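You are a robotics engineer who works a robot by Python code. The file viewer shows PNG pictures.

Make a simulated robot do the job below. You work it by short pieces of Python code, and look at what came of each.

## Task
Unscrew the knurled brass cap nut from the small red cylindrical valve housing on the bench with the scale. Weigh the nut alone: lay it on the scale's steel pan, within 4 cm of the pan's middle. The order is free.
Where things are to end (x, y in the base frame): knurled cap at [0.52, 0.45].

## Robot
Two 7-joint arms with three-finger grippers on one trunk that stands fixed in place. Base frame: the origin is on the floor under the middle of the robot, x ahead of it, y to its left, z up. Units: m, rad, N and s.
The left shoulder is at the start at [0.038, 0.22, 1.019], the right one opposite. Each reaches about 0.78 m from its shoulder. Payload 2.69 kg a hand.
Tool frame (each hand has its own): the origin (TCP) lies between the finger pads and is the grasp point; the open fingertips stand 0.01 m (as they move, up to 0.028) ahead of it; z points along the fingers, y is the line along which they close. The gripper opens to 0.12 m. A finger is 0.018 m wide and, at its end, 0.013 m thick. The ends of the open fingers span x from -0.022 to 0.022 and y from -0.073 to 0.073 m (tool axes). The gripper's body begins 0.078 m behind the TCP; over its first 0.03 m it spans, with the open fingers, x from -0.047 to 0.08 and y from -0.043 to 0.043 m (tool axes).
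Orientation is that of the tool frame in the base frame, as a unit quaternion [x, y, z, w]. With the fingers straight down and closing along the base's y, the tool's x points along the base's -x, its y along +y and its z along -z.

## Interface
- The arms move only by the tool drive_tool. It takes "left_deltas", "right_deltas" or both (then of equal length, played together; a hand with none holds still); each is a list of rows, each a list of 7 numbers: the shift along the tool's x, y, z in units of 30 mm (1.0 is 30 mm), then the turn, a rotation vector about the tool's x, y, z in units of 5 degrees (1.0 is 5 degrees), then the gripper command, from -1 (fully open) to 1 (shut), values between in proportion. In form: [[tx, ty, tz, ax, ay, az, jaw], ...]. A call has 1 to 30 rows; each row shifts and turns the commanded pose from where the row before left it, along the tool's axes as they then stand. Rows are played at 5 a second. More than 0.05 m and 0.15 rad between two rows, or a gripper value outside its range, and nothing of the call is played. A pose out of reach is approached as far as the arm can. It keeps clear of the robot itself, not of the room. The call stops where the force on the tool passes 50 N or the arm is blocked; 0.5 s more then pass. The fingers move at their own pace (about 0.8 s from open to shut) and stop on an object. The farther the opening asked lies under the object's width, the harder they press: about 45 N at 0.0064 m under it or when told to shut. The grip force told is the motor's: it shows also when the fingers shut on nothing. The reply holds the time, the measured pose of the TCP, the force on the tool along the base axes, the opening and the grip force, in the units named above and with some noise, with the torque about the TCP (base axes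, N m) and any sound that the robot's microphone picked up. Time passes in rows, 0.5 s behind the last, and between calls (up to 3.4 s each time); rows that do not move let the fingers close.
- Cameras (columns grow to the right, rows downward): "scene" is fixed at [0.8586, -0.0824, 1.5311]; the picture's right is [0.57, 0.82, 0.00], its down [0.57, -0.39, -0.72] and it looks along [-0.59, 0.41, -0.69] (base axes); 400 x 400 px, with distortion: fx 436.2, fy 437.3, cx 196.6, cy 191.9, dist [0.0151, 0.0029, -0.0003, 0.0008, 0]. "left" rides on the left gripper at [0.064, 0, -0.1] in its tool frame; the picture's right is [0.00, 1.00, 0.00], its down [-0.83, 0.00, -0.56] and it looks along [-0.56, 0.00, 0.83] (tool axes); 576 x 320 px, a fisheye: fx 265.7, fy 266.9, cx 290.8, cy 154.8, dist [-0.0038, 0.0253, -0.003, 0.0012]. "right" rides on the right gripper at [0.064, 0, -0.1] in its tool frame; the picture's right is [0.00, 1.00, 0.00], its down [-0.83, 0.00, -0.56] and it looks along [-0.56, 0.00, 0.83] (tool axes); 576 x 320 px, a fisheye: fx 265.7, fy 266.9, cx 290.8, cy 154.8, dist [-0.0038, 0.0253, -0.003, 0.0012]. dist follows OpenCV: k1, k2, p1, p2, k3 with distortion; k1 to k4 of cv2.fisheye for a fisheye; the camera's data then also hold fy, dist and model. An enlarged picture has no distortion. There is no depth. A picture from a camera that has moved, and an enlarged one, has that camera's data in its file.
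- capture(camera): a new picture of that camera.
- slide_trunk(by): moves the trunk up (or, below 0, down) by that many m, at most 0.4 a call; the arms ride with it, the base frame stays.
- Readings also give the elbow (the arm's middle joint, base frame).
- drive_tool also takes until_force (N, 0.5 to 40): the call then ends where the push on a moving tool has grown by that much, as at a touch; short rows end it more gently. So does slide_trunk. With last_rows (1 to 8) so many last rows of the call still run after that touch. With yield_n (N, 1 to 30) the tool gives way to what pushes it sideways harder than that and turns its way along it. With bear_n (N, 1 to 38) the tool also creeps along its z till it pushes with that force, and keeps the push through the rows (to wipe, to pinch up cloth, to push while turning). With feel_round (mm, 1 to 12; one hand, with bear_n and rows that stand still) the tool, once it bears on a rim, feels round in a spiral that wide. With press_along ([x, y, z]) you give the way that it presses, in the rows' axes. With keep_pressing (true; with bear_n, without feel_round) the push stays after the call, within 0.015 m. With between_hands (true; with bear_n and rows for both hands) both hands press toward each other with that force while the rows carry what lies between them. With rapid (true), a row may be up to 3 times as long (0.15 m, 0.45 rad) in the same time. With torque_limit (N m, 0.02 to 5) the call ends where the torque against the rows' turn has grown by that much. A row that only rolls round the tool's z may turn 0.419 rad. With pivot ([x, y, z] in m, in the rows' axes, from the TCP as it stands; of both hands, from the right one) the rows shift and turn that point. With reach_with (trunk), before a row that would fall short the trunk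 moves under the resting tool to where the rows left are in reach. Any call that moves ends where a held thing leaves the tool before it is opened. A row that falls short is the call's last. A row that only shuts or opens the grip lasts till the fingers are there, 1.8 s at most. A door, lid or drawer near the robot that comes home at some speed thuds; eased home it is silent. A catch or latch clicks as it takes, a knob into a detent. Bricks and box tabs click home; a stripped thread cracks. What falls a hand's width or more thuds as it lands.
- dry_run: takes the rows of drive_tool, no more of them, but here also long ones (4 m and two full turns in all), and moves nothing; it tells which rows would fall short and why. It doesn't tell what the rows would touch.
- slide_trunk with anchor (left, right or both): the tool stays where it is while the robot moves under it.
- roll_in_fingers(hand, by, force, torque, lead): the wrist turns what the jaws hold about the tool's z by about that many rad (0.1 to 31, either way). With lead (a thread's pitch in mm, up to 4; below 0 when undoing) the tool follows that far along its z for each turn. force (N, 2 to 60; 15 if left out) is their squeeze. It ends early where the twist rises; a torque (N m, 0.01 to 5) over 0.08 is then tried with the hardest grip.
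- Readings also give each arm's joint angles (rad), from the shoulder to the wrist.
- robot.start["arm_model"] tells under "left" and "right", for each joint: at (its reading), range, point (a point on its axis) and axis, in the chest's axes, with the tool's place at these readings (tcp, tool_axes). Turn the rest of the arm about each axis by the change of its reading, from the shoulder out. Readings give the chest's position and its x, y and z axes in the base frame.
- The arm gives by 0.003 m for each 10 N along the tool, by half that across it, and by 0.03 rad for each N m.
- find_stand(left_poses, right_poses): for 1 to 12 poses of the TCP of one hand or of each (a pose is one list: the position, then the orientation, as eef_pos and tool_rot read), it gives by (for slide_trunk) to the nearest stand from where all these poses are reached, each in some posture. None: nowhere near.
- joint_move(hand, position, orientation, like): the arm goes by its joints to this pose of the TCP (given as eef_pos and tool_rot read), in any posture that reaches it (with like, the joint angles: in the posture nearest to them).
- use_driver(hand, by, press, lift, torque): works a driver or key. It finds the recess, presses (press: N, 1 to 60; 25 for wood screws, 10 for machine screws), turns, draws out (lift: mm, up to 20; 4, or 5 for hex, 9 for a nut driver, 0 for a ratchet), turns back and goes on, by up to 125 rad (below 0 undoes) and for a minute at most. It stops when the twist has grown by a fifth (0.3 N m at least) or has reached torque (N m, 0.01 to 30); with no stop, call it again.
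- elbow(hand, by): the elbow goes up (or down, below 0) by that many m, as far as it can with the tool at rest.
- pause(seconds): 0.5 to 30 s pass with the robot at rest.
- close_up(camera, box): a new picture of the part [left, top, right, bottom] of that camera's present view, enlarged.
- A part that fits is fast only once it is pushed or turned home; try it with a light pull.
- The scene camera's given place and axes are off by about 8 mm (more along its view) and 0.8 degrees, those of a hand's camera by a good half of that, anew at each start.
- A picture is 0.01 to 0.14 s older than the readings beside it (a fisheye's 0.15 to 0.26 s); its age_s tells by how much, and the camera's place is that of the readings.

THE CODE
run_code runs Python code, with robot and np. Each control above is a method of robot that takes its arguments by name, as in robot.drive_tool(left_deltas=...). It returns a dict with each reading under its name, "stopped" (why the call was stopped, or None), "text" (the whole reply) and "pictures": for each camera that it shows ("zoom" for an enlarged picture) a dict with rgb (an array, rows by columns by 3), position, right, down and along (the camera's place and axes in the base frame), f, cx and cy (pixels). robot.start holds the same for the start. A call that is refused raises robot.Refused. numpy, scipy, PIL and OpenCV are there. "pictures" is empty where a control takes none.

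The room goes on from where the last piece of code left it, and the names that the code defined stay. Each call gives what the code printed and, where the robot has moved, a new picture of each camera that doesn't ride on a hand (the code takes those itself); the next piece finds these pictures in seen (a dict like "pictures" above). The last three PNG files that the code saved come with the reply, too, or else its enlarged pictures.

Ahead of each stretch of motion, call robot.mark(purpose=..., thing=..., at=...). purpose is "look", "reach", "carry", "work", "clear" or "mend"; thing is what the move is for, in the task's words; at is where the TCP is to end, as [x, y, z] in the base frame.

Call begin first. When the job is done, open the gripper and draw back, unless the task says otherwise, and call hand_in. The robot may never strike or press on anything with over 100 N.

Request:
begin()

```text
The code runs in /workdir/runs/start0.
clock: 0.0
left_eef_pos: [0.3566, 0.3416, 1.0467]
left_tool_rot: [0.0, 1.0, 0.0, 0.0]
left_wrist_force: [-0.1, -0.2, 0.3]
left_torque: [-0.02, -0.03, 0.0]
left_finger_gap: 0.1202
left_gripper_force: 0.2
left_joint angles: [2.96, -0.408, -1.061, 1.651, 0.66, -1.553, -0.981]
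left_elbow: [0.1899, 0.1268, 1.2499]
right_eef_pos: [0.2806, 0.0112, 1.1042]
right_tool_rot: [0.0, 1.0, 0.0, 0.0]
right_wrist_force: [-0.5, -0.6, -0.2]
right_torque: [-0.02, 0.02, 0.0]
right_finger_gap: 0.12
right_gripper_force: 0.1
right_joint angles: [2.96, 0.155, 1.391, 1.471, -0.56, -1.695, 1.283]
right_elbow: [0.1901, -0.2365, 1.2659]
trunk travel left (down, up): [-0.385, 0.053]
chest position: [0.0199, -0.0005, 1.0265]
chest axes: [[0.9374, 0.0002, -0.3481], [-0.0002, 1.0, 0.0], [0.3481, 0.0001, 0.9374]]
at 0 s; pictures: scene
```

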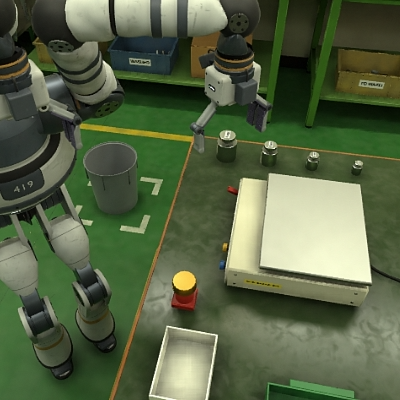

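```python
from PIL import Image
print({k:v for k,v in robot.start.items() if k!='pictures'})
def save(p,name,s=1):
    im=Image.fromarray(p['rgb'])
    if s!=1: im=im.resize((int(im.width*s),int(im.height*s)),Image.LANCZOS)
    im.save(name)
r=robot.close_up(camera='scene',box=[150,255,220,325]); z0=r['pictures']['zoom']; save(z0,'z0.png')
print({k:v for k,v in z0.items() if k!='rgb'}, z0['rgb'].shape)
L0=robot.capture(camera='left')['pictures']['left']; save(L0,'l0.png',2)
R0=robot.capture(camera='right')['pictures']['right']; save(R0,'r0.png',2)
print({k:v for k,v in L0.items() if k!='rgb'})
print({k:v for k,v in R0.items() if k!='rgb'})
```

```text
{'stopped': None, 'text': 'clock: 0.0\nleft_eef_pos: [0.3566, 0.3416, 1.0467]\nleft_tool_rot: [0.0, 1.0, 0.0, 0.0]\nleft_wrist_force: [-0.1, -0.2, 0.3]\nleft_torque: [-0.02, -0.03, 0.0]\nleft_finger_gap: 0.1202\nleft_gripper_force: 0.2\nleft_joint angles: [2.96, -0.408, -1.061, 1.651, 0.66, -1.553, -0.981]\nleft_elbow: [0.1899, 0.1268, 1.2499]\nright_eef_pos: [0.2806, 0.0112, 1.1042]\nright_tool_rot: [0.0, 1.0, 0.0, 0.0]\nright_wrist_force: [-0.5, -0.6, -0.2]\nright_torque: [-0.02, 0.02, 0.0]\nright_finger_gap: 0.12\nright_gripper_force: 0.1\nright_joint angles: [2.96, 0.155, 1.391, 1.471, -0.56, -1.695, 1.283]\nright_elbow: [0.1901, -0.2365, 1.2659]\ntrunk travel left (down, up): [-0.385, 0.053]\nchest position: [0.0199, -0.0005, 1.0265]\nchest axes: [[0.9374, 0.0002, -0.3481], [-0.0002, 1.0, 0.0], [0.3481, 0.0001, 0.9374]]', 'clock': 0.0, 'left_eef_pos': [0.3566, 0.3416, 1.0467], 'left_tool_rot': [0.0, 1.0, 0.0, 0.0], 'left_wrist_force': [-0.1, -0.2, 0.3], 'left_torque': [-0.02, -0.03, 0.0], 'left_finger_gap': 0.1202, 'left_gripper_force': 0.2, 'left_joint angles': [2.96, -0.408, -1.061, 1.651, 0.66, -1.553, -0.981], 'left_elbow':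 [0.1899, 0.1268, 1.2499], 'right_eef_pos': [0.2806, 0.0112, 1.1042], 'right_tool_rot': [0.0, 1.0, 0.0, 0.0], 'right_wrist_force': [-0.5, -0.6, -0.2], 'right_torque': [-0.02, 0.02, 0.0], 'right_finger_gap': 0.12, 'right_gripper_force': 0.1, 'right_joint angles': [2.96, 0.155, 1.391, 1.471, -0.56, -1.695, 1.283], 'right_elbow': [0.1901, -0.2365, 1.2659], 'trunk travel left (down, up)': [-0.385, 0.053], 'chest position': [0.0199, -0.0005, 1.0265], 'chest axes': [[0.9374, 0.0002, -0.3481], [-0.0002, 1.0, 0.0], [0.3481, 0.0001, 0.9374]], 'arm_model': {'left': {'at': [2.96008, -0.40788, -1.06099, 1.65161, 0.66008, -1.55387, -0.98053], 'range': [[-1.15192, 2.96706], [-0.40143, 2.56563], [-2.56563, 2.56563], [0.03491, 2.51327], [-2.86234, 2.86234], [-2.00713, 2.00713], [-3.00197, 3.00197]], 'point': [[0.02, 0.1542, 0.0], [0.02, 0.2202, 0.0], [0.0345, 0.1856, 0.0789], [0.0836, 0.1274, 0.2701], [0.1349, 0.1895, 0.3115], [0.2313, 0.3413, 0.3442], [0.2505, 0.3413, 0.2926]], 'axis': [[0.0, -1.0, 0.0], [-0.9836, 0.0, 0.1804], [-0.1656, 0.3966, -0.9029], [-0.8235, 0.4481, 0.3479], [-0.5274, -0.8306, -0.1786], [0.7786, -0.5567, 0.2896], [-0.3489, -0.0005, 0.9372]], 'slides': [False, False, False, False, False, False, False], 'tcp': [0.3082, 0.3414, 0.1376], 'tool_axes': [[-0.9372, 0.0001, -0.3489], [0.0, 1.0, 0.0005], [0.3489, 0.0005, -0.9372]]}, 'right': {'at': [2.96008, 0.15603, 1.3905, 1.47219, -0.56025, -1.69402, 1.28352], 'range': [[-1.15192, 2.96706], [-0.40143, 2.56563], [-2.56563, 2.56563], [0.03491, 2.51327], [-2.86234, 2.86234], [-2.00713, 2.00713], [-3.00197, 3.00197]], 'point': [[0.02, -0.1542, 0.0], [0.02, -0.2202, 0.0], [0.0356, -0.2338, 0.0849], [0.0777, -0.238, 0.2863], [0.1012, -0.1632, 0.3316], [0.1415, 0.0108, 0.3706], [0.1606, 0.0108, 0.319]], 'axis': [[0.0, -1.0, 0.0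], [0.9836, 0.0, -0.1806], [0.1784, -0.1554, 0.9716], [-0.9626, 0.1772, 0.2051], [0.2206, 0.9518, 0.2131], [0.8991, -0.2831, 0.3338], [0.3481, 0.0001, -0.9375]], 'slides': [False, False, False, False, False, False, False], 'tcp': [0.2182, 0.0108, 0.164], 'tool_axes': [[-0.9375, -0.0001, -0.3481], [-0.0002, 1.0, 0.0], [0.3481, 0.0001, -0.9375]]}}}
{'position': array([ 0.8586, -0.0824,  1.5311]), 'right': array([0.5693, 0.8221, 0.    ]), 'down': array([ 0.5692, -0.3942, -0.7215]), 'along': array([-0.5932,  0.4108, -0.6924]), 'f': 2495.4, 'cx': 266.3, 'cy': -359.5, 'age_s': 0.042} (400, 400, 3)
{'position': array([0.292 , 0.3424, 1.1472]), 'right': array([3.6e-03, 1.0e+00, 2.0e-04]), 'down': array([ 0.8301, -0.0031,  0.5576]), 'along': array([ 0.5576, -0.0019, -0.8301]), 'f': 265.7, 'cx': 290.8, 'cy': 154.8, 'fy': 266.9, 'dist': array([-0.0038,  0.0253, -0.003 ,  0.0012]), 'model': 'fisheye', 'age_s': 0.208}
{'position': array([0.2166, 0.0121, 1.203 ]), 'right': array([-0.0048,  1.    ,  0.001 ]), 'down': array([0.8306, 0.0035, 0.5568]), 'along': array([ 0.5568,  0.0034, -0.8306]), 'f': 265.7, 'cx': 290.8, 'cy': 154.8, 'fy': 266.9, 'dist': array([-0.0038,  0.0253, -0.003 ,  0.0012]), 'model': 'fisheye', 'age_s': 0.253}
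at 0 s; pictures: z0.png, l0.png, r0.png
```

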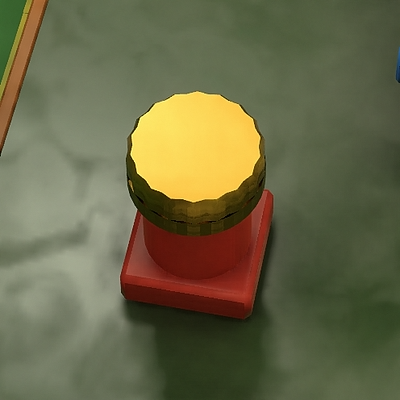

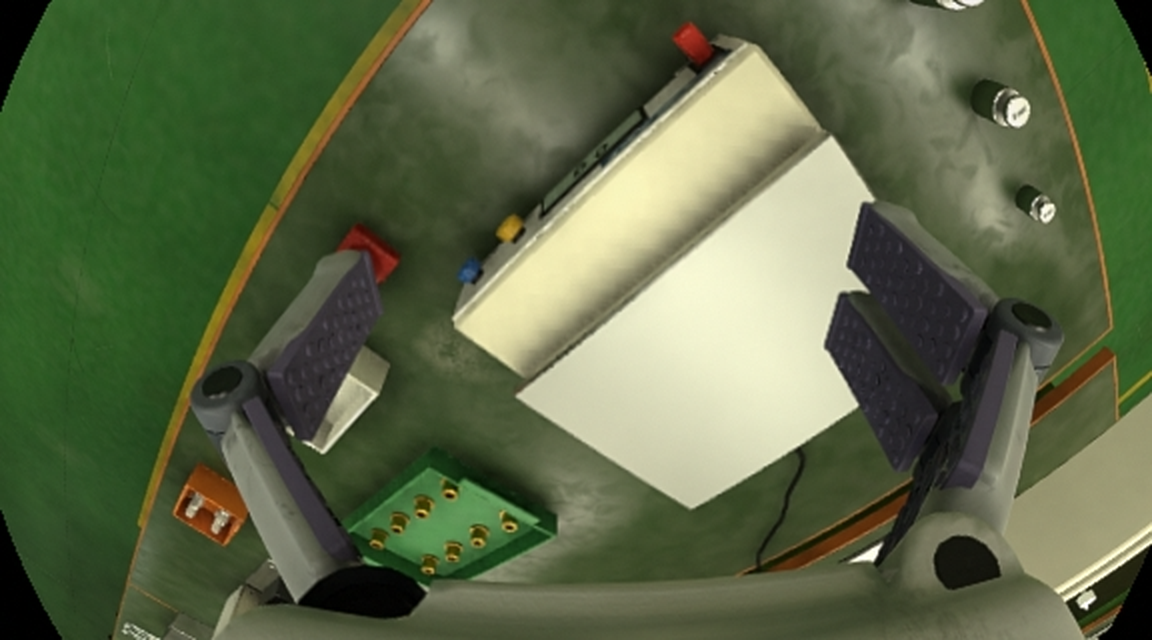

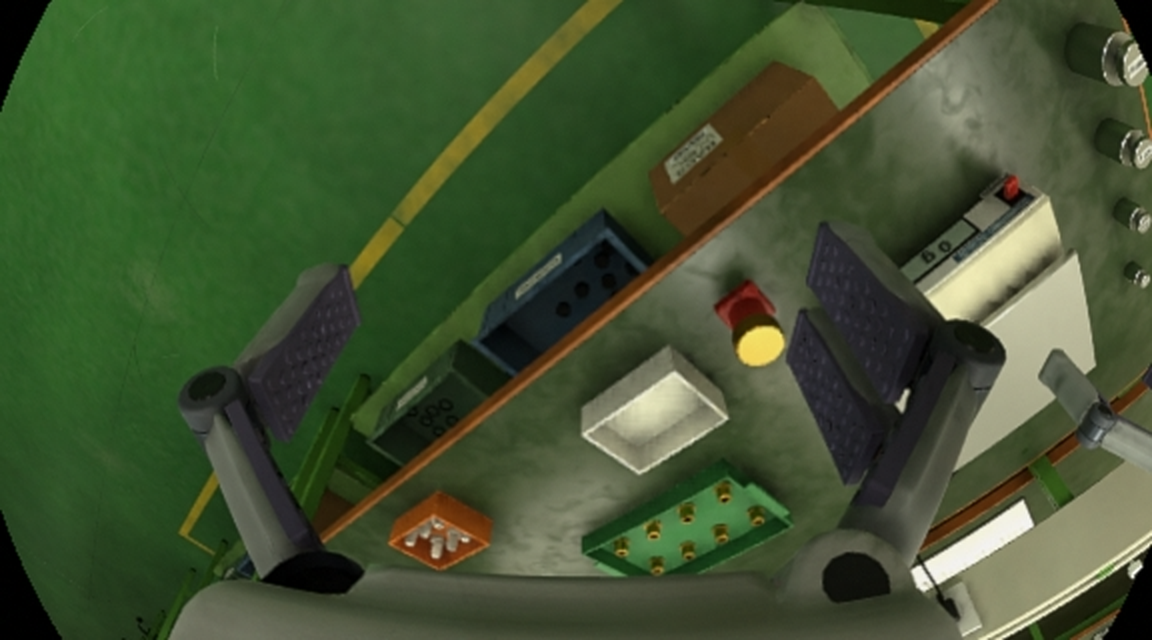

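```python
z1=robot.close_up(camera='right',box=[345,130,405,190])['pictures']['zoom']; save(z1,'z1.png',2)
print({k:v for k,v in z1.items() if k!='rgb'}, z1['rgb'].shape)
z2=robot.close_up(camera='right',box=[440,75,540,165])['pictures']['zoom']; save(z2,'z2.png',2)
print({k:v for k,v in z2.items() if k!='rgb'}, z2['rgb'].shape)
z3=robot.close_up(camera='scene',box=[205,150,385,330])['pictures']['zoom']; save(z3,'z3.png',2)
print({k:v for k,v in z3.items() if k!='rgb'}, z3['rgb'].shape)
```

```text
{'position': array([0.2166, 0.0121, 1.203 ]), 'right': array([-0.0048,  1.    ,  0.001 ]), 'down': array([0.8306, 0.0035, 0.5568]), 'along': array([ 0.5568,  0.0034, -0.8306]), 'f': 2148.8, 'cx': -429.6, 'cy': 242.6, 'age_s': 0.253} (576, 576, 3)
{'position': array([0.2166, 0.0121, 1.203 ]), 'right': array([-0.0048,  1.    ,  0.001 ]), 'down': array([0.8306, 0.0035, 0.5568]), 'along': array([ 0.5568,  0.0034, -0.8306]), 'f': 762.6, 'cx': -479.4, 'cy': 435.5, 'age_s': 0.253} (576, 576, 3)
{'position': array([ 0.8586, -0.0824,  1.5311]), 'right': array([0.5693, 0.8221, 0.    ]), 'down': array([ 0.5692, -0.3942, -0.7215]), 'along': array([-0.5932,  0.4108, -0.6924]), 'f': 972.9, 'cx': -18.6, 'cy': 93.0, 'age_s': 0.042} (400, 400, 3)
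at 0 s; pictures: z1.png, z2.png, z3.png
```

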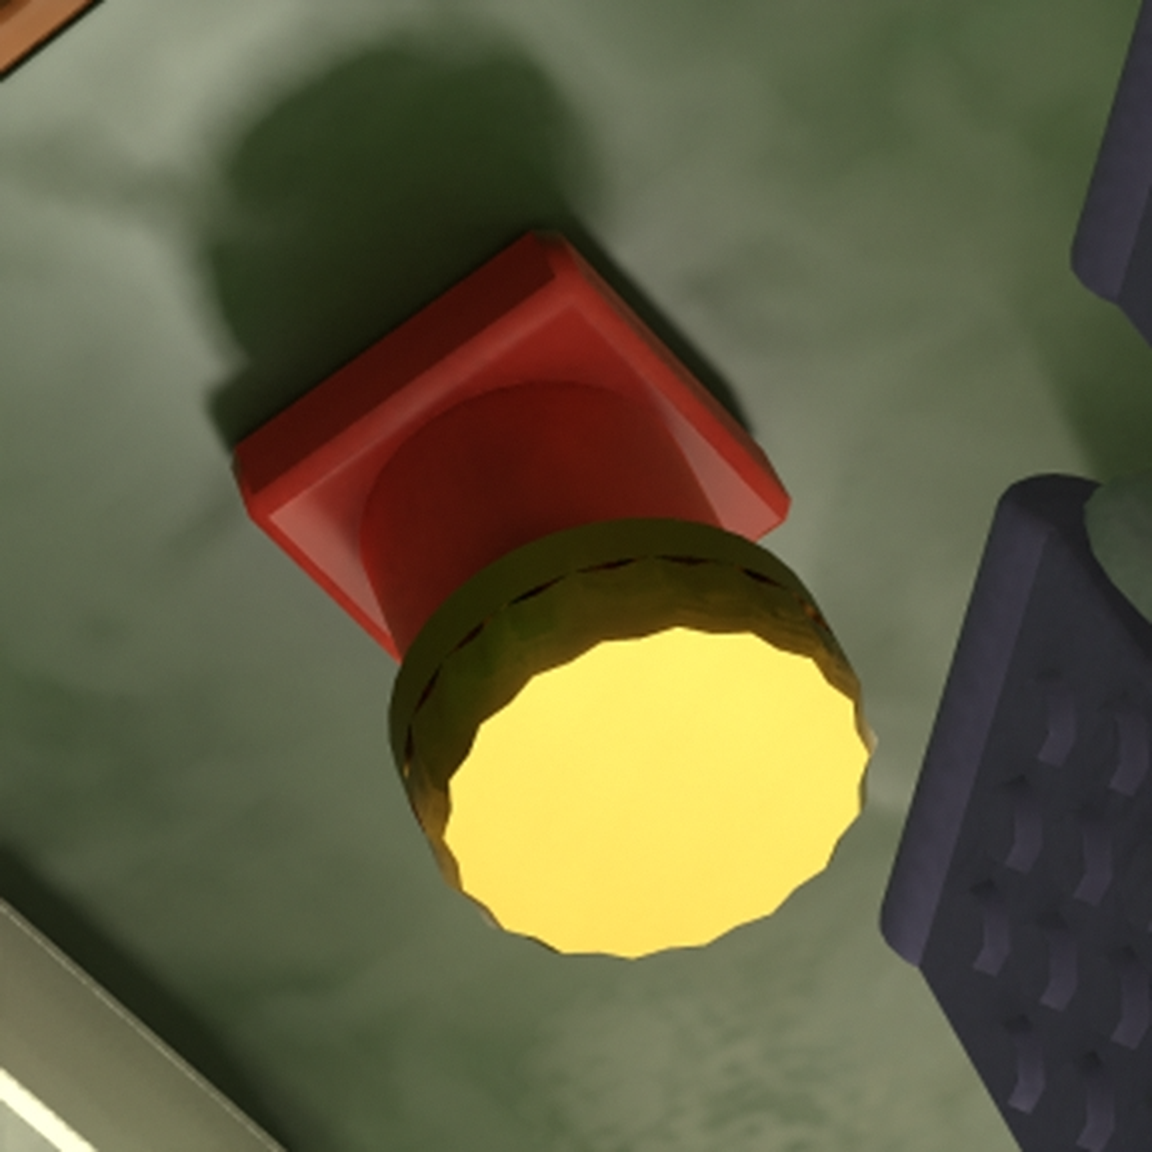

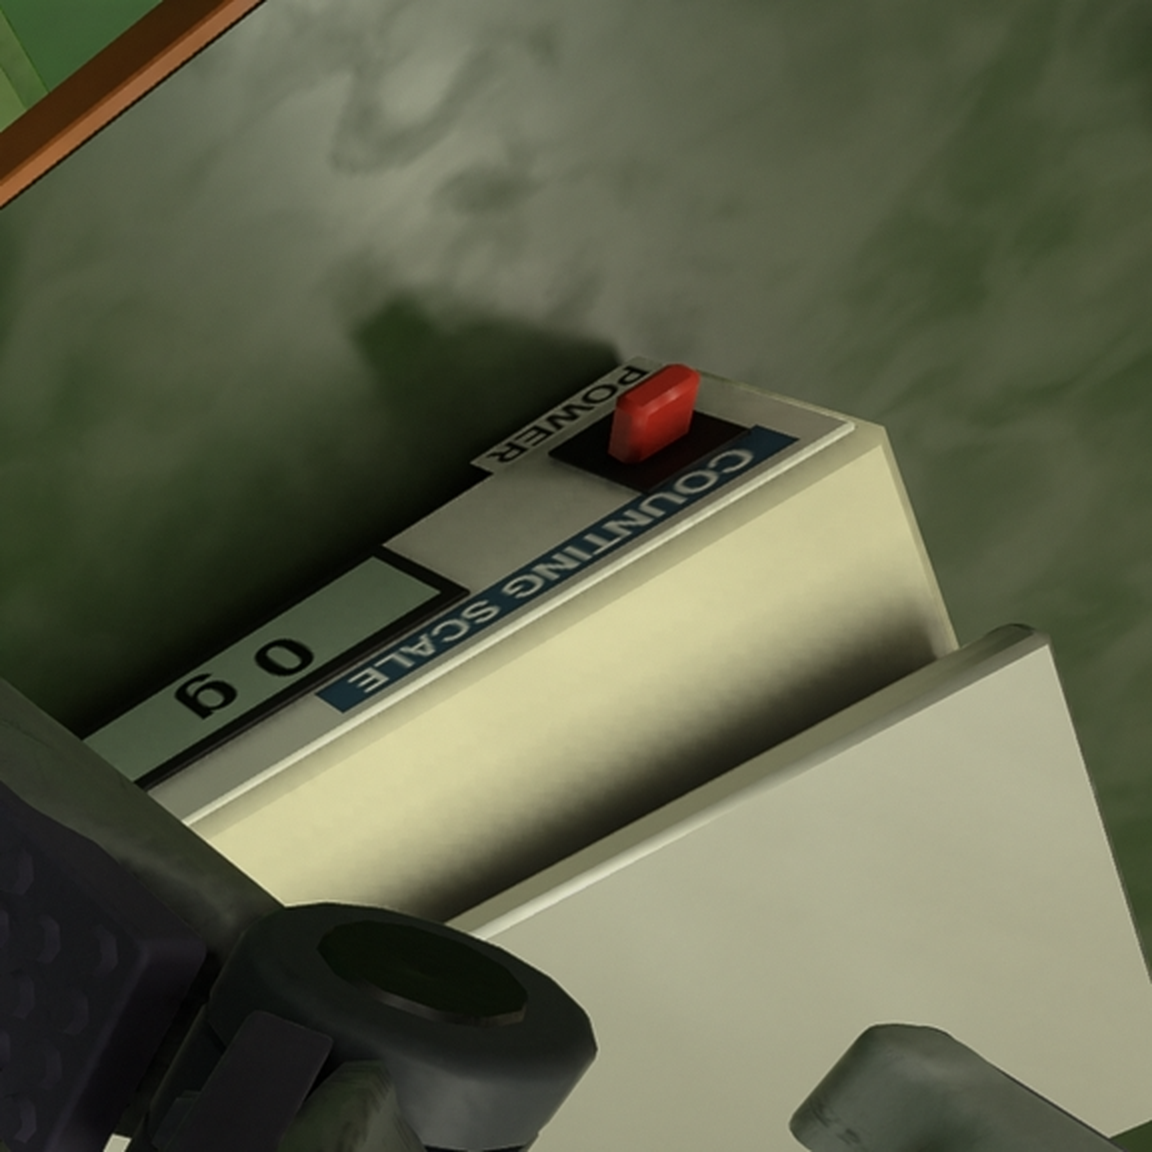

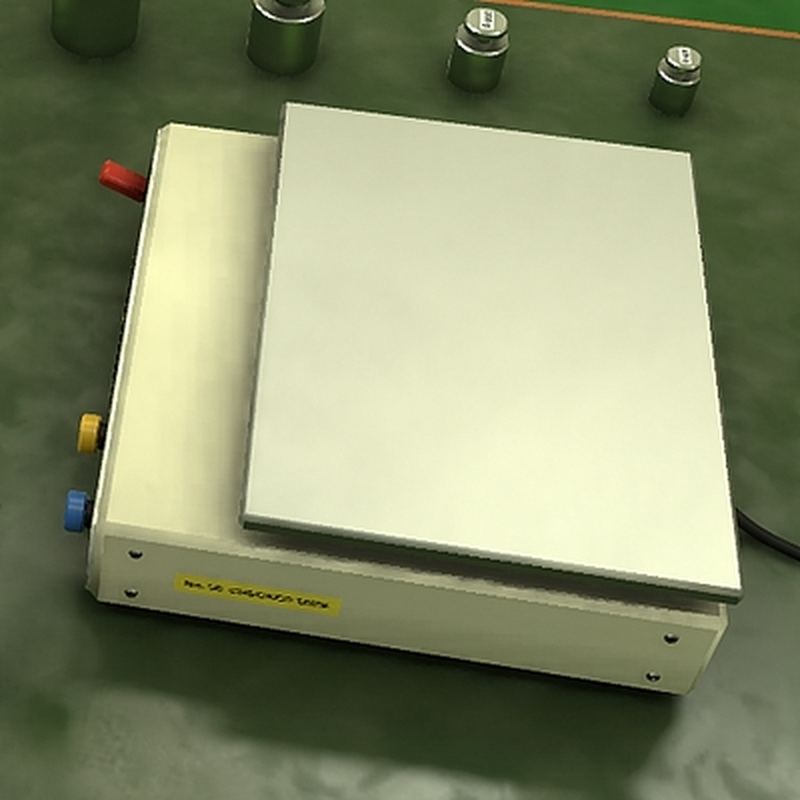

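```python
import cv2
from scipy.spatial.transform import Rotation as Rot
def ray(p,u,v):
    fy=p.get('fy',p['f'])
    K=np.array([[p['f'],0,p['cx']],[0,fy,p['cy']],[0,0,1.]])
    pt=np.array([[[u,v]]],float)
    if p.get('model')=='fisheye': x,y=cv2.fisheye.undistortPoints(pt,K,np.array(p['dist'],float))[0,0]
    elif 'dist' in p: x,y=cv2.undistortPoints(pt,K,np.array(p['dist'],float))[0,0]
    else: x,y=(u-p['cx'])/p['f'],(v-p['cy'])/fy
    d=x*np.array(p['right'])+y*np.array(p['down'])+np.array(p['along'])
    return np.array(p['position']),d/np.linalg.norm(d)
def proj(p,X):
    X=np.atleast_2d(np.array(X,float))-p['position']
    C=np.stack([X@p['right'],X@p['down'],X@p['along']],1)
    fy=p.get('fy',p['f'])
    K=np.array([[p['f'],0,p['cx']],[0,fy,p['cy']],[0,0,1.]])
    if p.get('model')=='fisheye': return cv2.fisheye.projectPoints(C[None],np.zeros(3),np.zeros(3),K,np.array(p['dist'],float))[0][0]
    return cv2.projectPoints(C,np.zeros(3),np.zeros(3),K,np.array(p.get('dist',np.zeros(5)),float))[0][:,0]
def tri(*rays):
    A=np.zeros((3,3));b=np.zeros(3)
    for o,d in rays:
        M=np.eye(3)-np.outer(d,d);A+=M;b+=M@o
    X=np.linalg.solve(A,b)
    return X.round(4),[round(float(np.linalg.norm(np.cross(X-o,d))),4) for o,d in rays]
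def onz(r,z):
    o,d=r; return (o+d*(z-o[2])/d[2])
def capmask(p):
    a=p['rgb'].astype(int)
    m=((a[...,0]>200)&(a[...,1]>150)&(a[...,2]<170)&(a[...,0]-a[...,2]>70)).astype(np.uint8)
    cs,_=cv2.findContours(m,cv2.RETR_EXTERNAL,cv2.CHAIN_APPROX_NONE)
    c=max(cs,key=cv2.contourArea); return c[:,0].astype(float),cv2.fitEllipse(c)
c0,e0=capmask(z0);c1,e1=capmask(z1);print(e0,e1)
X,err=tri(ray(z0,*e0[0]),ray(z1,*e1[0]));print(X,err)
for p,c in((z0,c0),(z1,c1)):
    P=np.array([onz(ray(p,*q),X[2]) for q in c]); m=P.mean(0); print(m,np.linalg.norm(P-m,axis=1).mean(),np.linalg.norm(P-m,axis=1).max())
# pan corners
pc={'a':((286,103),(829,135)),'b':((245,514),(518,396)),'c':((741,588),(692,508))}
for k,(s,l) in pc.items(): print(k,tri(ray(z3,s[0]/2,s[1]/2),ray(L0,l[0]/2,l[1]/2)))
print('a R',tri(ray(z3,143,51.5),ray(z2,1049/2,643/2),ray(L0,829/2,135/2)))
z4=robot.close_up(camera='left',box=[155,100,215,160])['pictures']['zoom']; save(z4,'z4.png',2)
save(z0,'z0.png',3)
```

```text
((195.0968475341797, 146.37112426757812), (107.38985443115234, 127.68244934082031), 87.28604888916016) ((327.4739990234375, 395.9607849121094), (154.874267578125, 212.2409210205078), 72.04029846191406)
[0.4716 0.1591 0.8746] [0.0008, 0.0008]
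[0.47176059 0.15835361 0.8746    ] 0.02005285497593383 0.02096620292445036
[0.47210446 0.16004983 0.8746    ] 0.019714714708960798 0.020476015960540016
a (array([0.3533, 0.4669, 0.8923]), [0.0037, 0.0037])
b (array([0.5322, 0.2926, 0.8859]), [0.0074, 0.0074])
c (array([0.6683, 0.4305, 0.8846]), [0.0059, 0.0059])
a R (array([0.3567, 0.464 , 0.8938]), [0.0034, 0.0059, 0.0062])
at 0 s; pictures: z4.png, z0.png
```

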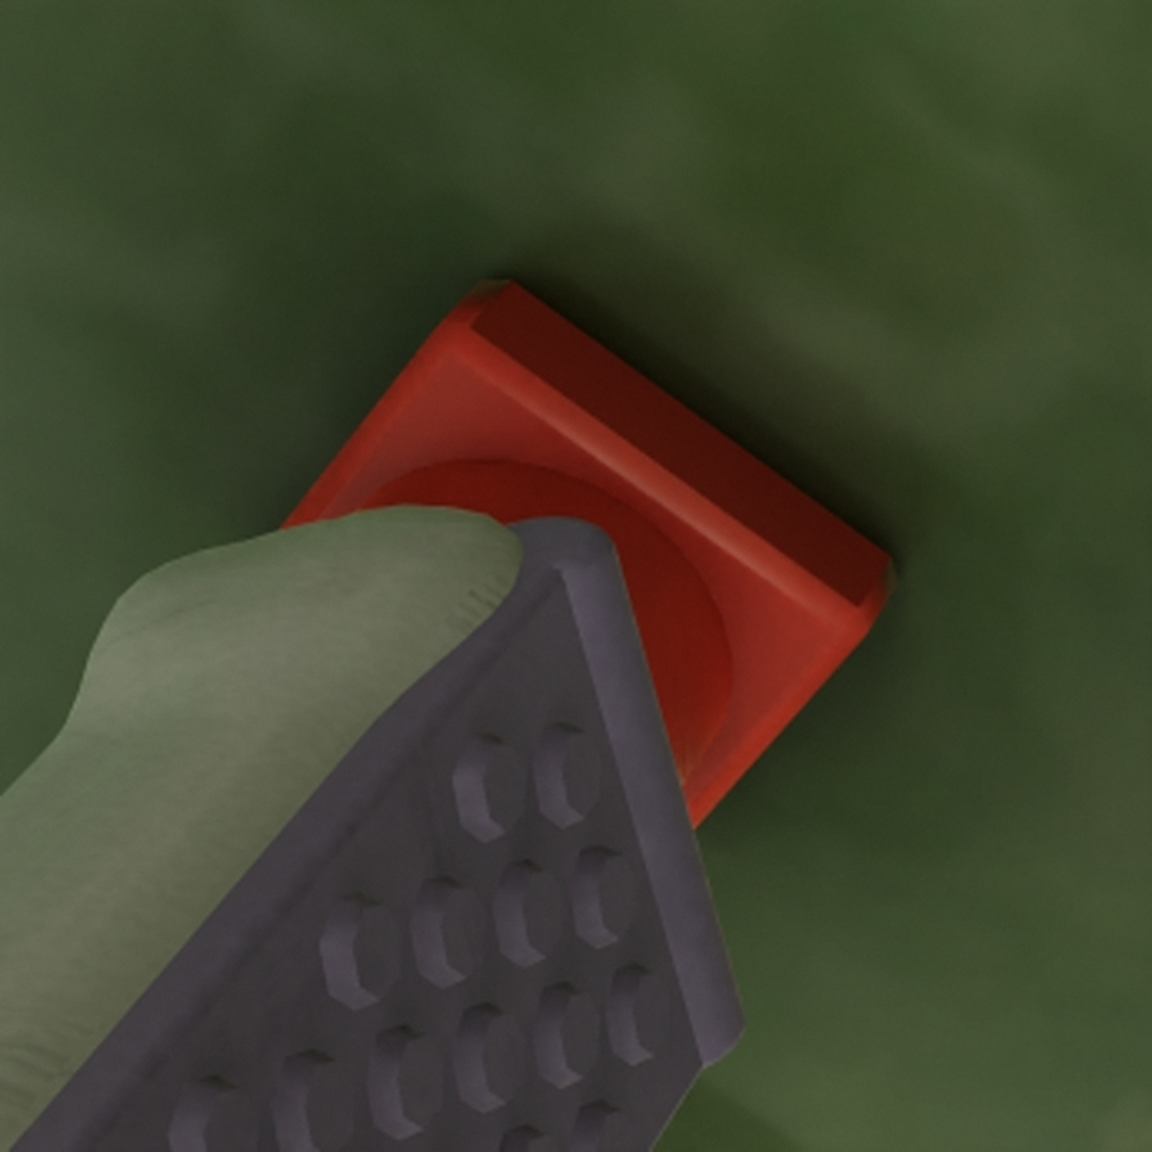

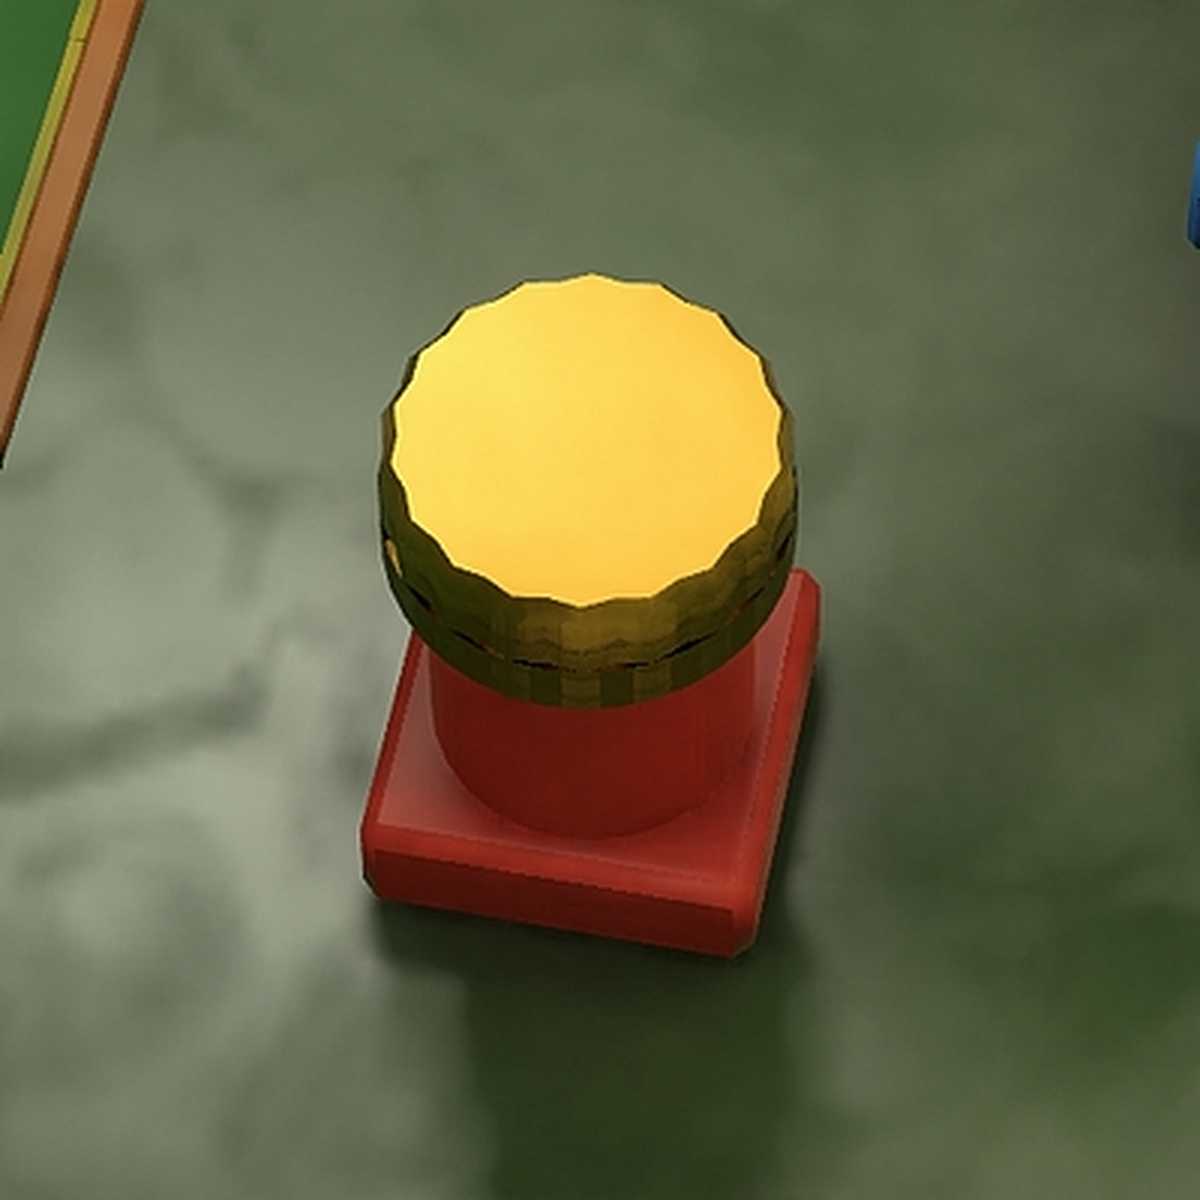

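```python
print('-x',tri(ray(z1,575/2,300/2),ray(z4,457/2,358/2)))
print('+y',tri(ray(z1,780/2,517/2),ray(z4,845/2,625/2)),tri(ray(z1,780/2,517/2),ray(z4,845/2,625/2),ray(z0,803/3,578/3)),tri(ray(z1,780/2,517/2),ray(z0,803/3,578/3)))
print('-y',tri(ray(z1,268/2,517/2),ray(z0,378/3,820/3)))
def overlay(p,name,curves,s=2):
    im=cv2.resize(p['rgb'],None,fx=s,fy=s,interpolation=cv2.INTER_CUBIC).copy()
    for c in curves:
        q=(proj(p,c)+0.5)*s-0.5
        cv2.polylines(im,[q.round().astype(np.int32)],True,(0,255,255),1)
    Image.fromarray(im).save(name)
def circ(x,y,z,r):
    t=np.linspace(0,2*np.pi,60); return np.stack([x+r*np.cos(t),y+r*np.sin(t),z+0*t],1)
def sq(x,y,z,h,a):
    t=a+np.pi/4+np.arange(4)*np.pi/2; return np.stack([x+h*2**.5*np.cos(t),y+h*2**.5*np.sin(t),z+0*t],1)
def model(x,y,zt):
    return [circ(x,y,zt,.02),circ(x,y,zt-.018,.0215),circ(x,y,zt-.054,.018),sq(x,y,zt-.054,.02,np.pi/4),sq(x,y,zt-.067,.022,np.pi/4)]
overlay(z1,'z1.png',model(.4721,.16,.8746)); overlay(z0,'z0.png',model(.4718,.1584,.8746),3)
```

```text
-x (array([0.4549, 0.169 , 0.8048]), [0.0033, 0.0033])
+y (array([0.4832, 0.1976, 0.8039]), [0.0037, 0.0037]) (array([0.4731, 0.1944, 0.8162]), [0.0061, 0.0089, 0.0079]) (array([0.4722, 0.1865, 0.8264]), [0.0009, 0.0009])
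-y (array([0.4718, 0.1316, 0.8273]), [0.0012, 0.0012])
at 0 s; pictures: z1.png, z0.png
```

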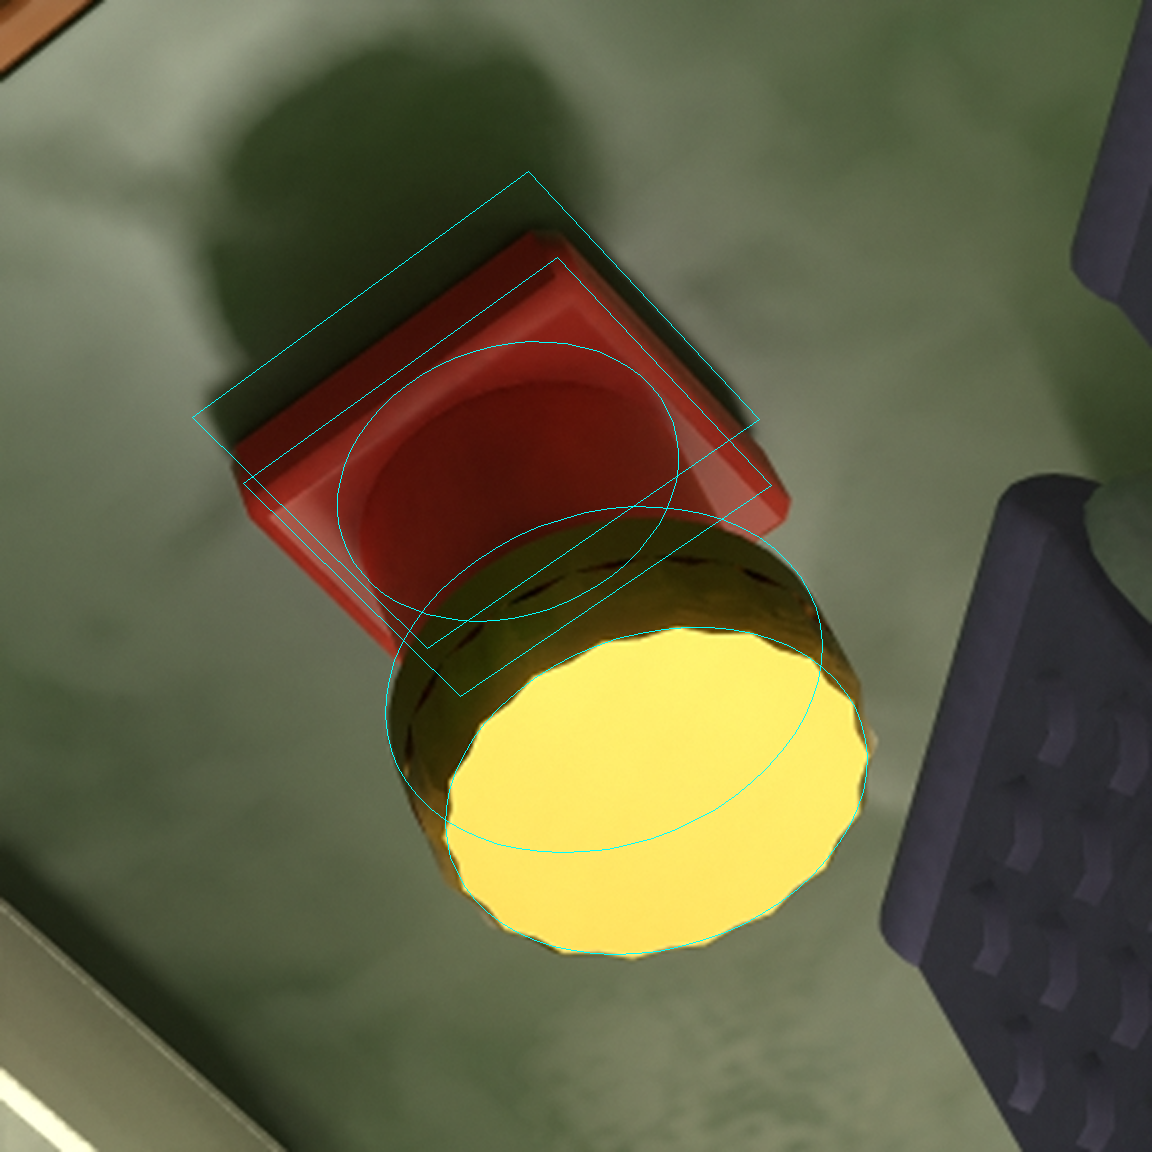

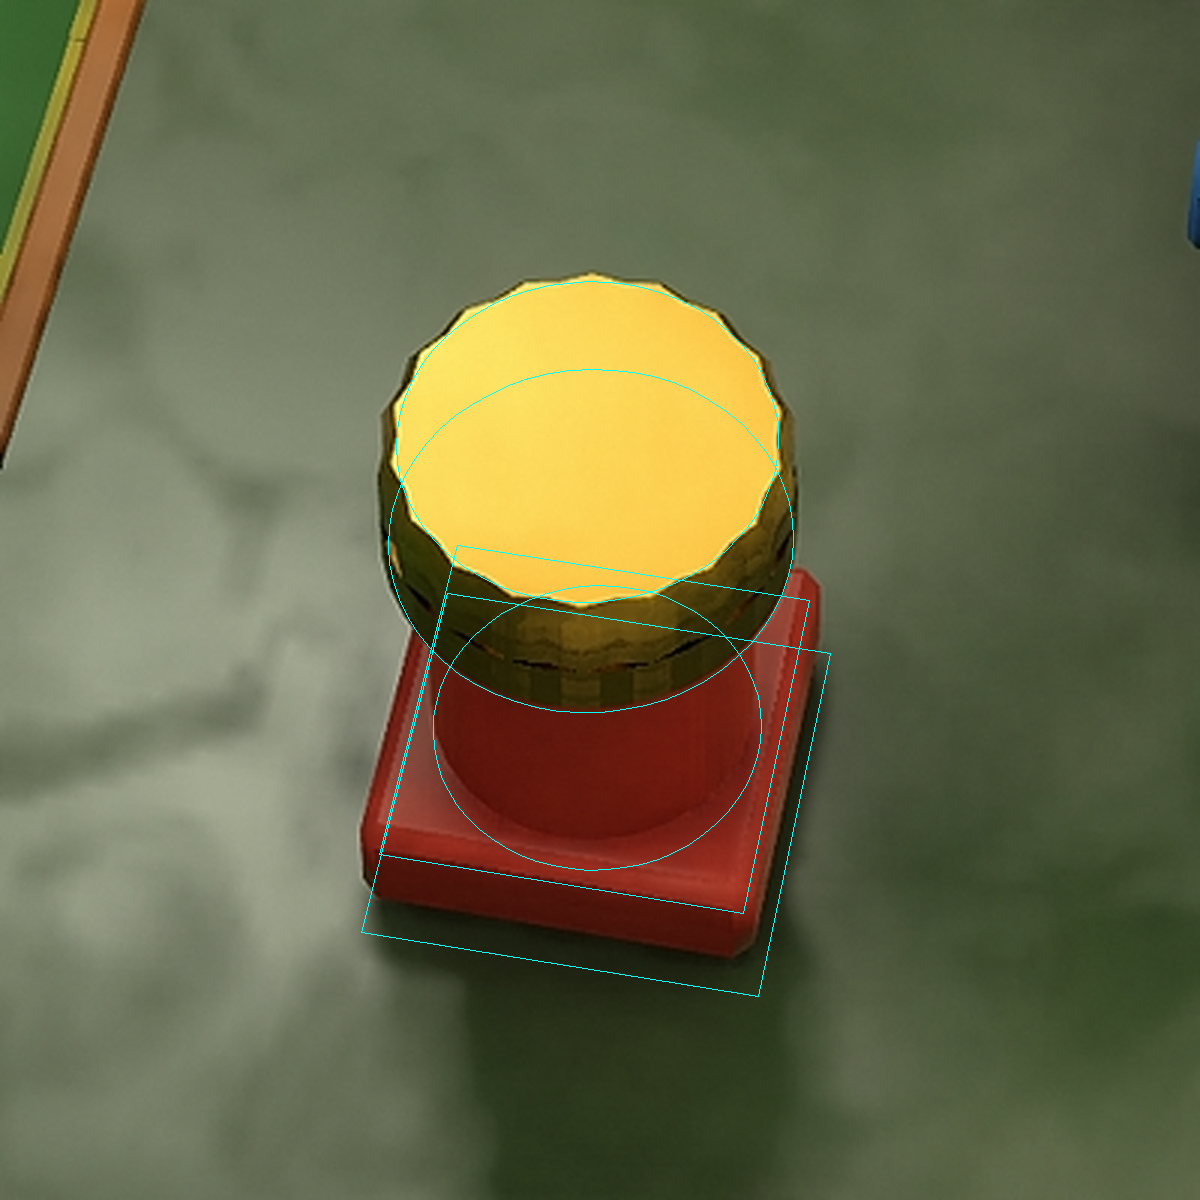

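```python
def zoom(cam,box,name=None,s=2):
    p=robot.close_up(camera=cam,box=box)['pictures']['zoom']; p['cam']=cam
    if name: save(p,name,s)
    return p
z0['cam']='scene';z3['cam']='scene';z1['cam']='right';z2['cam']='right';z4['cam']='left';L0['cam']='left';R0['cam']='right'
z5=zoom('left',[160,175,290,305],'z5.png')
z6=zoom('right',[280,165,405,290],'z6.png')
z7=zoom('left',[310,0,440,130],'z7.png')
```

```text
at 0 s; pictures: z5.png, z6.png, z7.png
```

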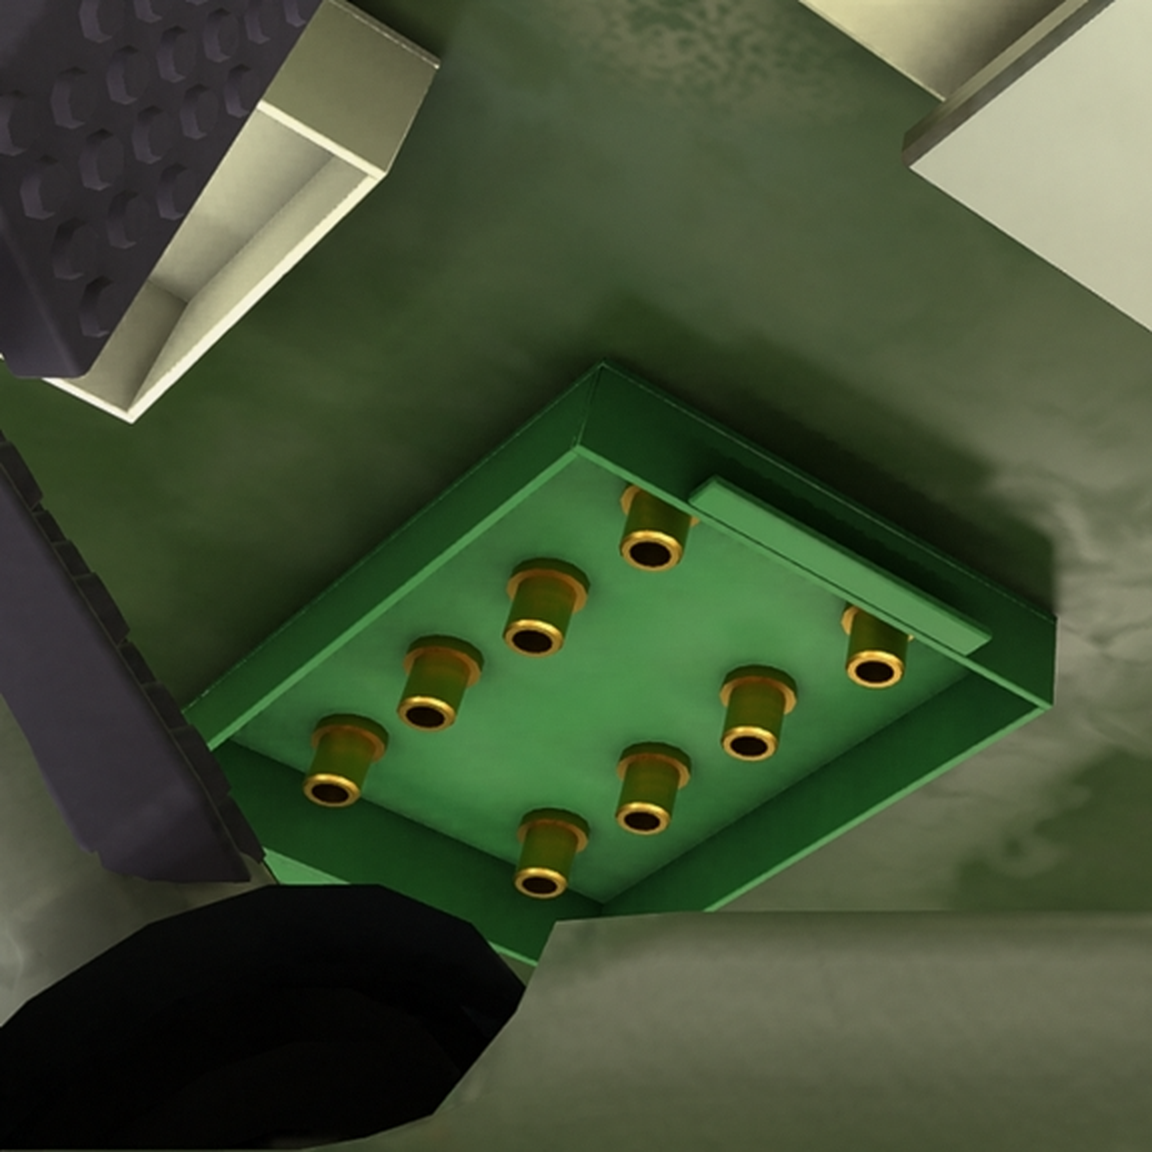

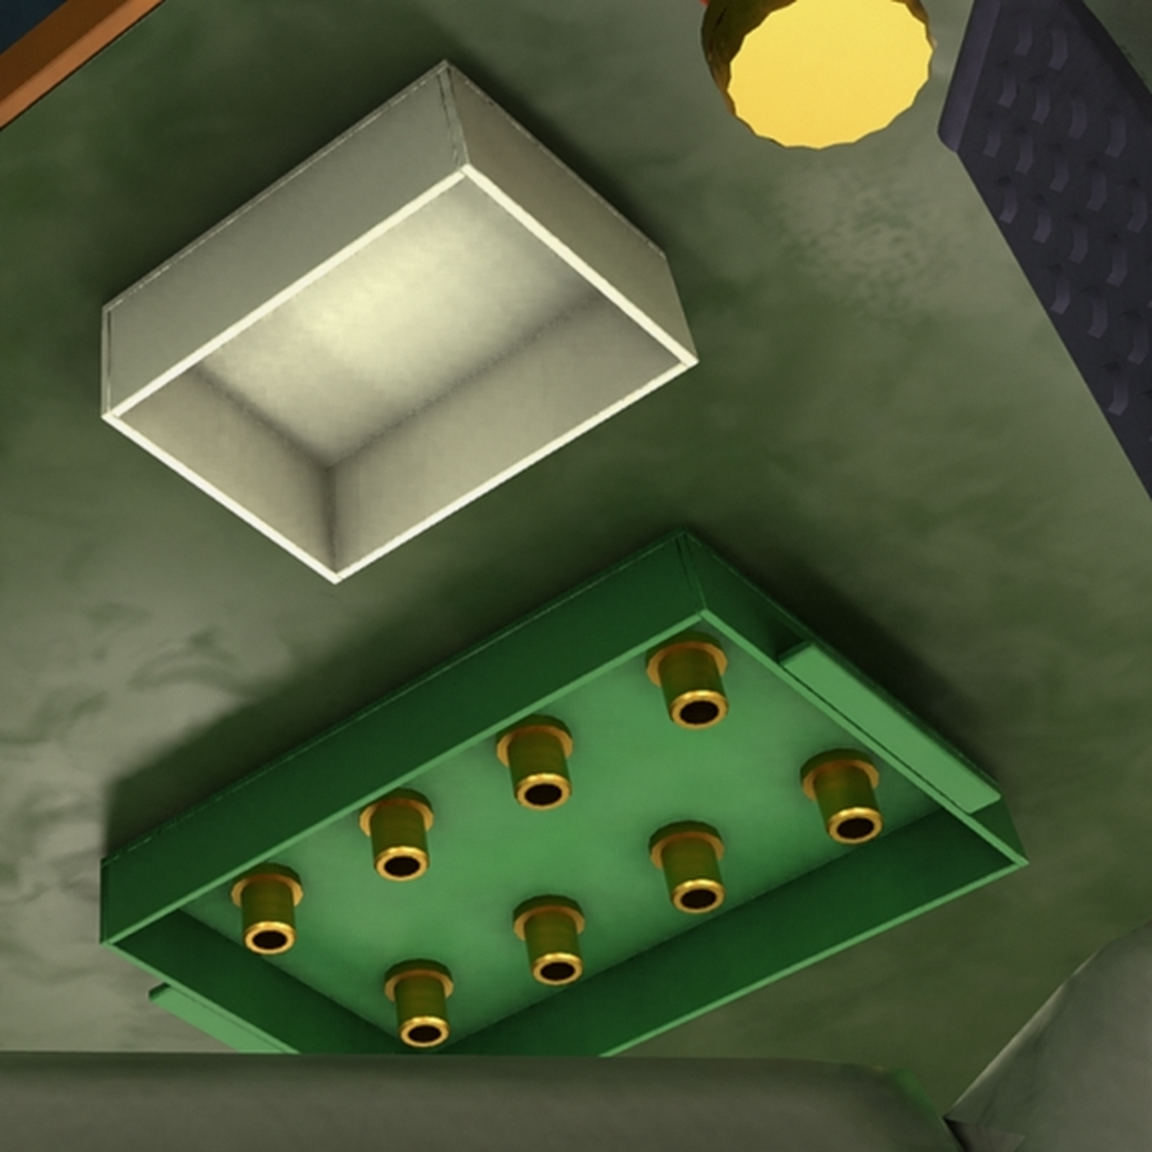

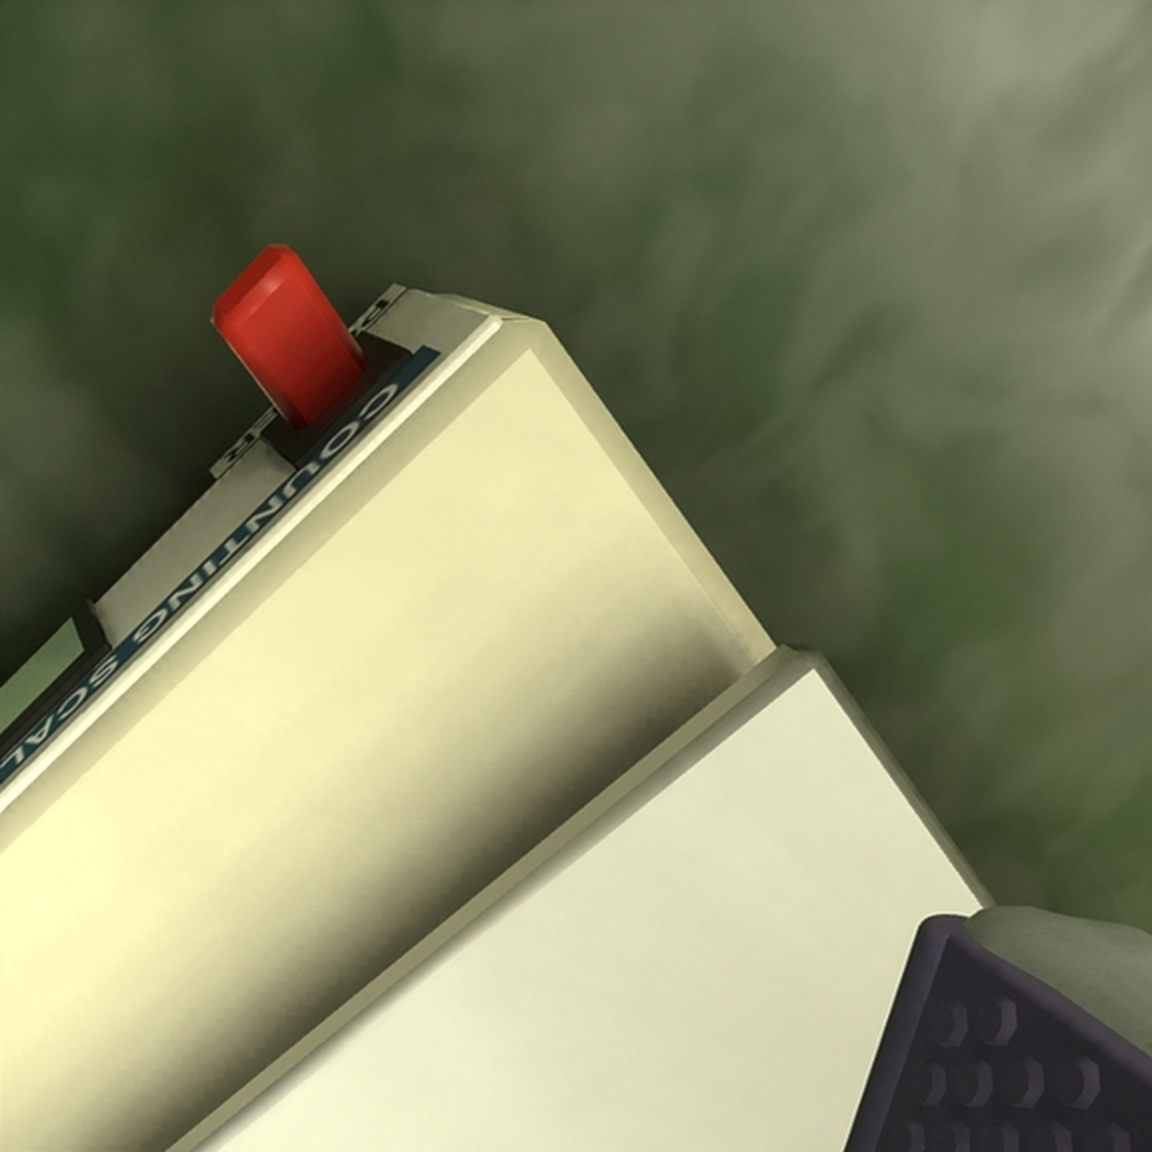

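```python
z8=zoom('scene',[140,310,230,400],'z8.png',3)
z9=zoom('scene',[180,90,300,210],'z9.png',3)
z10=zoom('left',[300,200,400,300],'z10.png')
```

```text
at 0 s; pictures: z8.png, z9.png, z10.png
```

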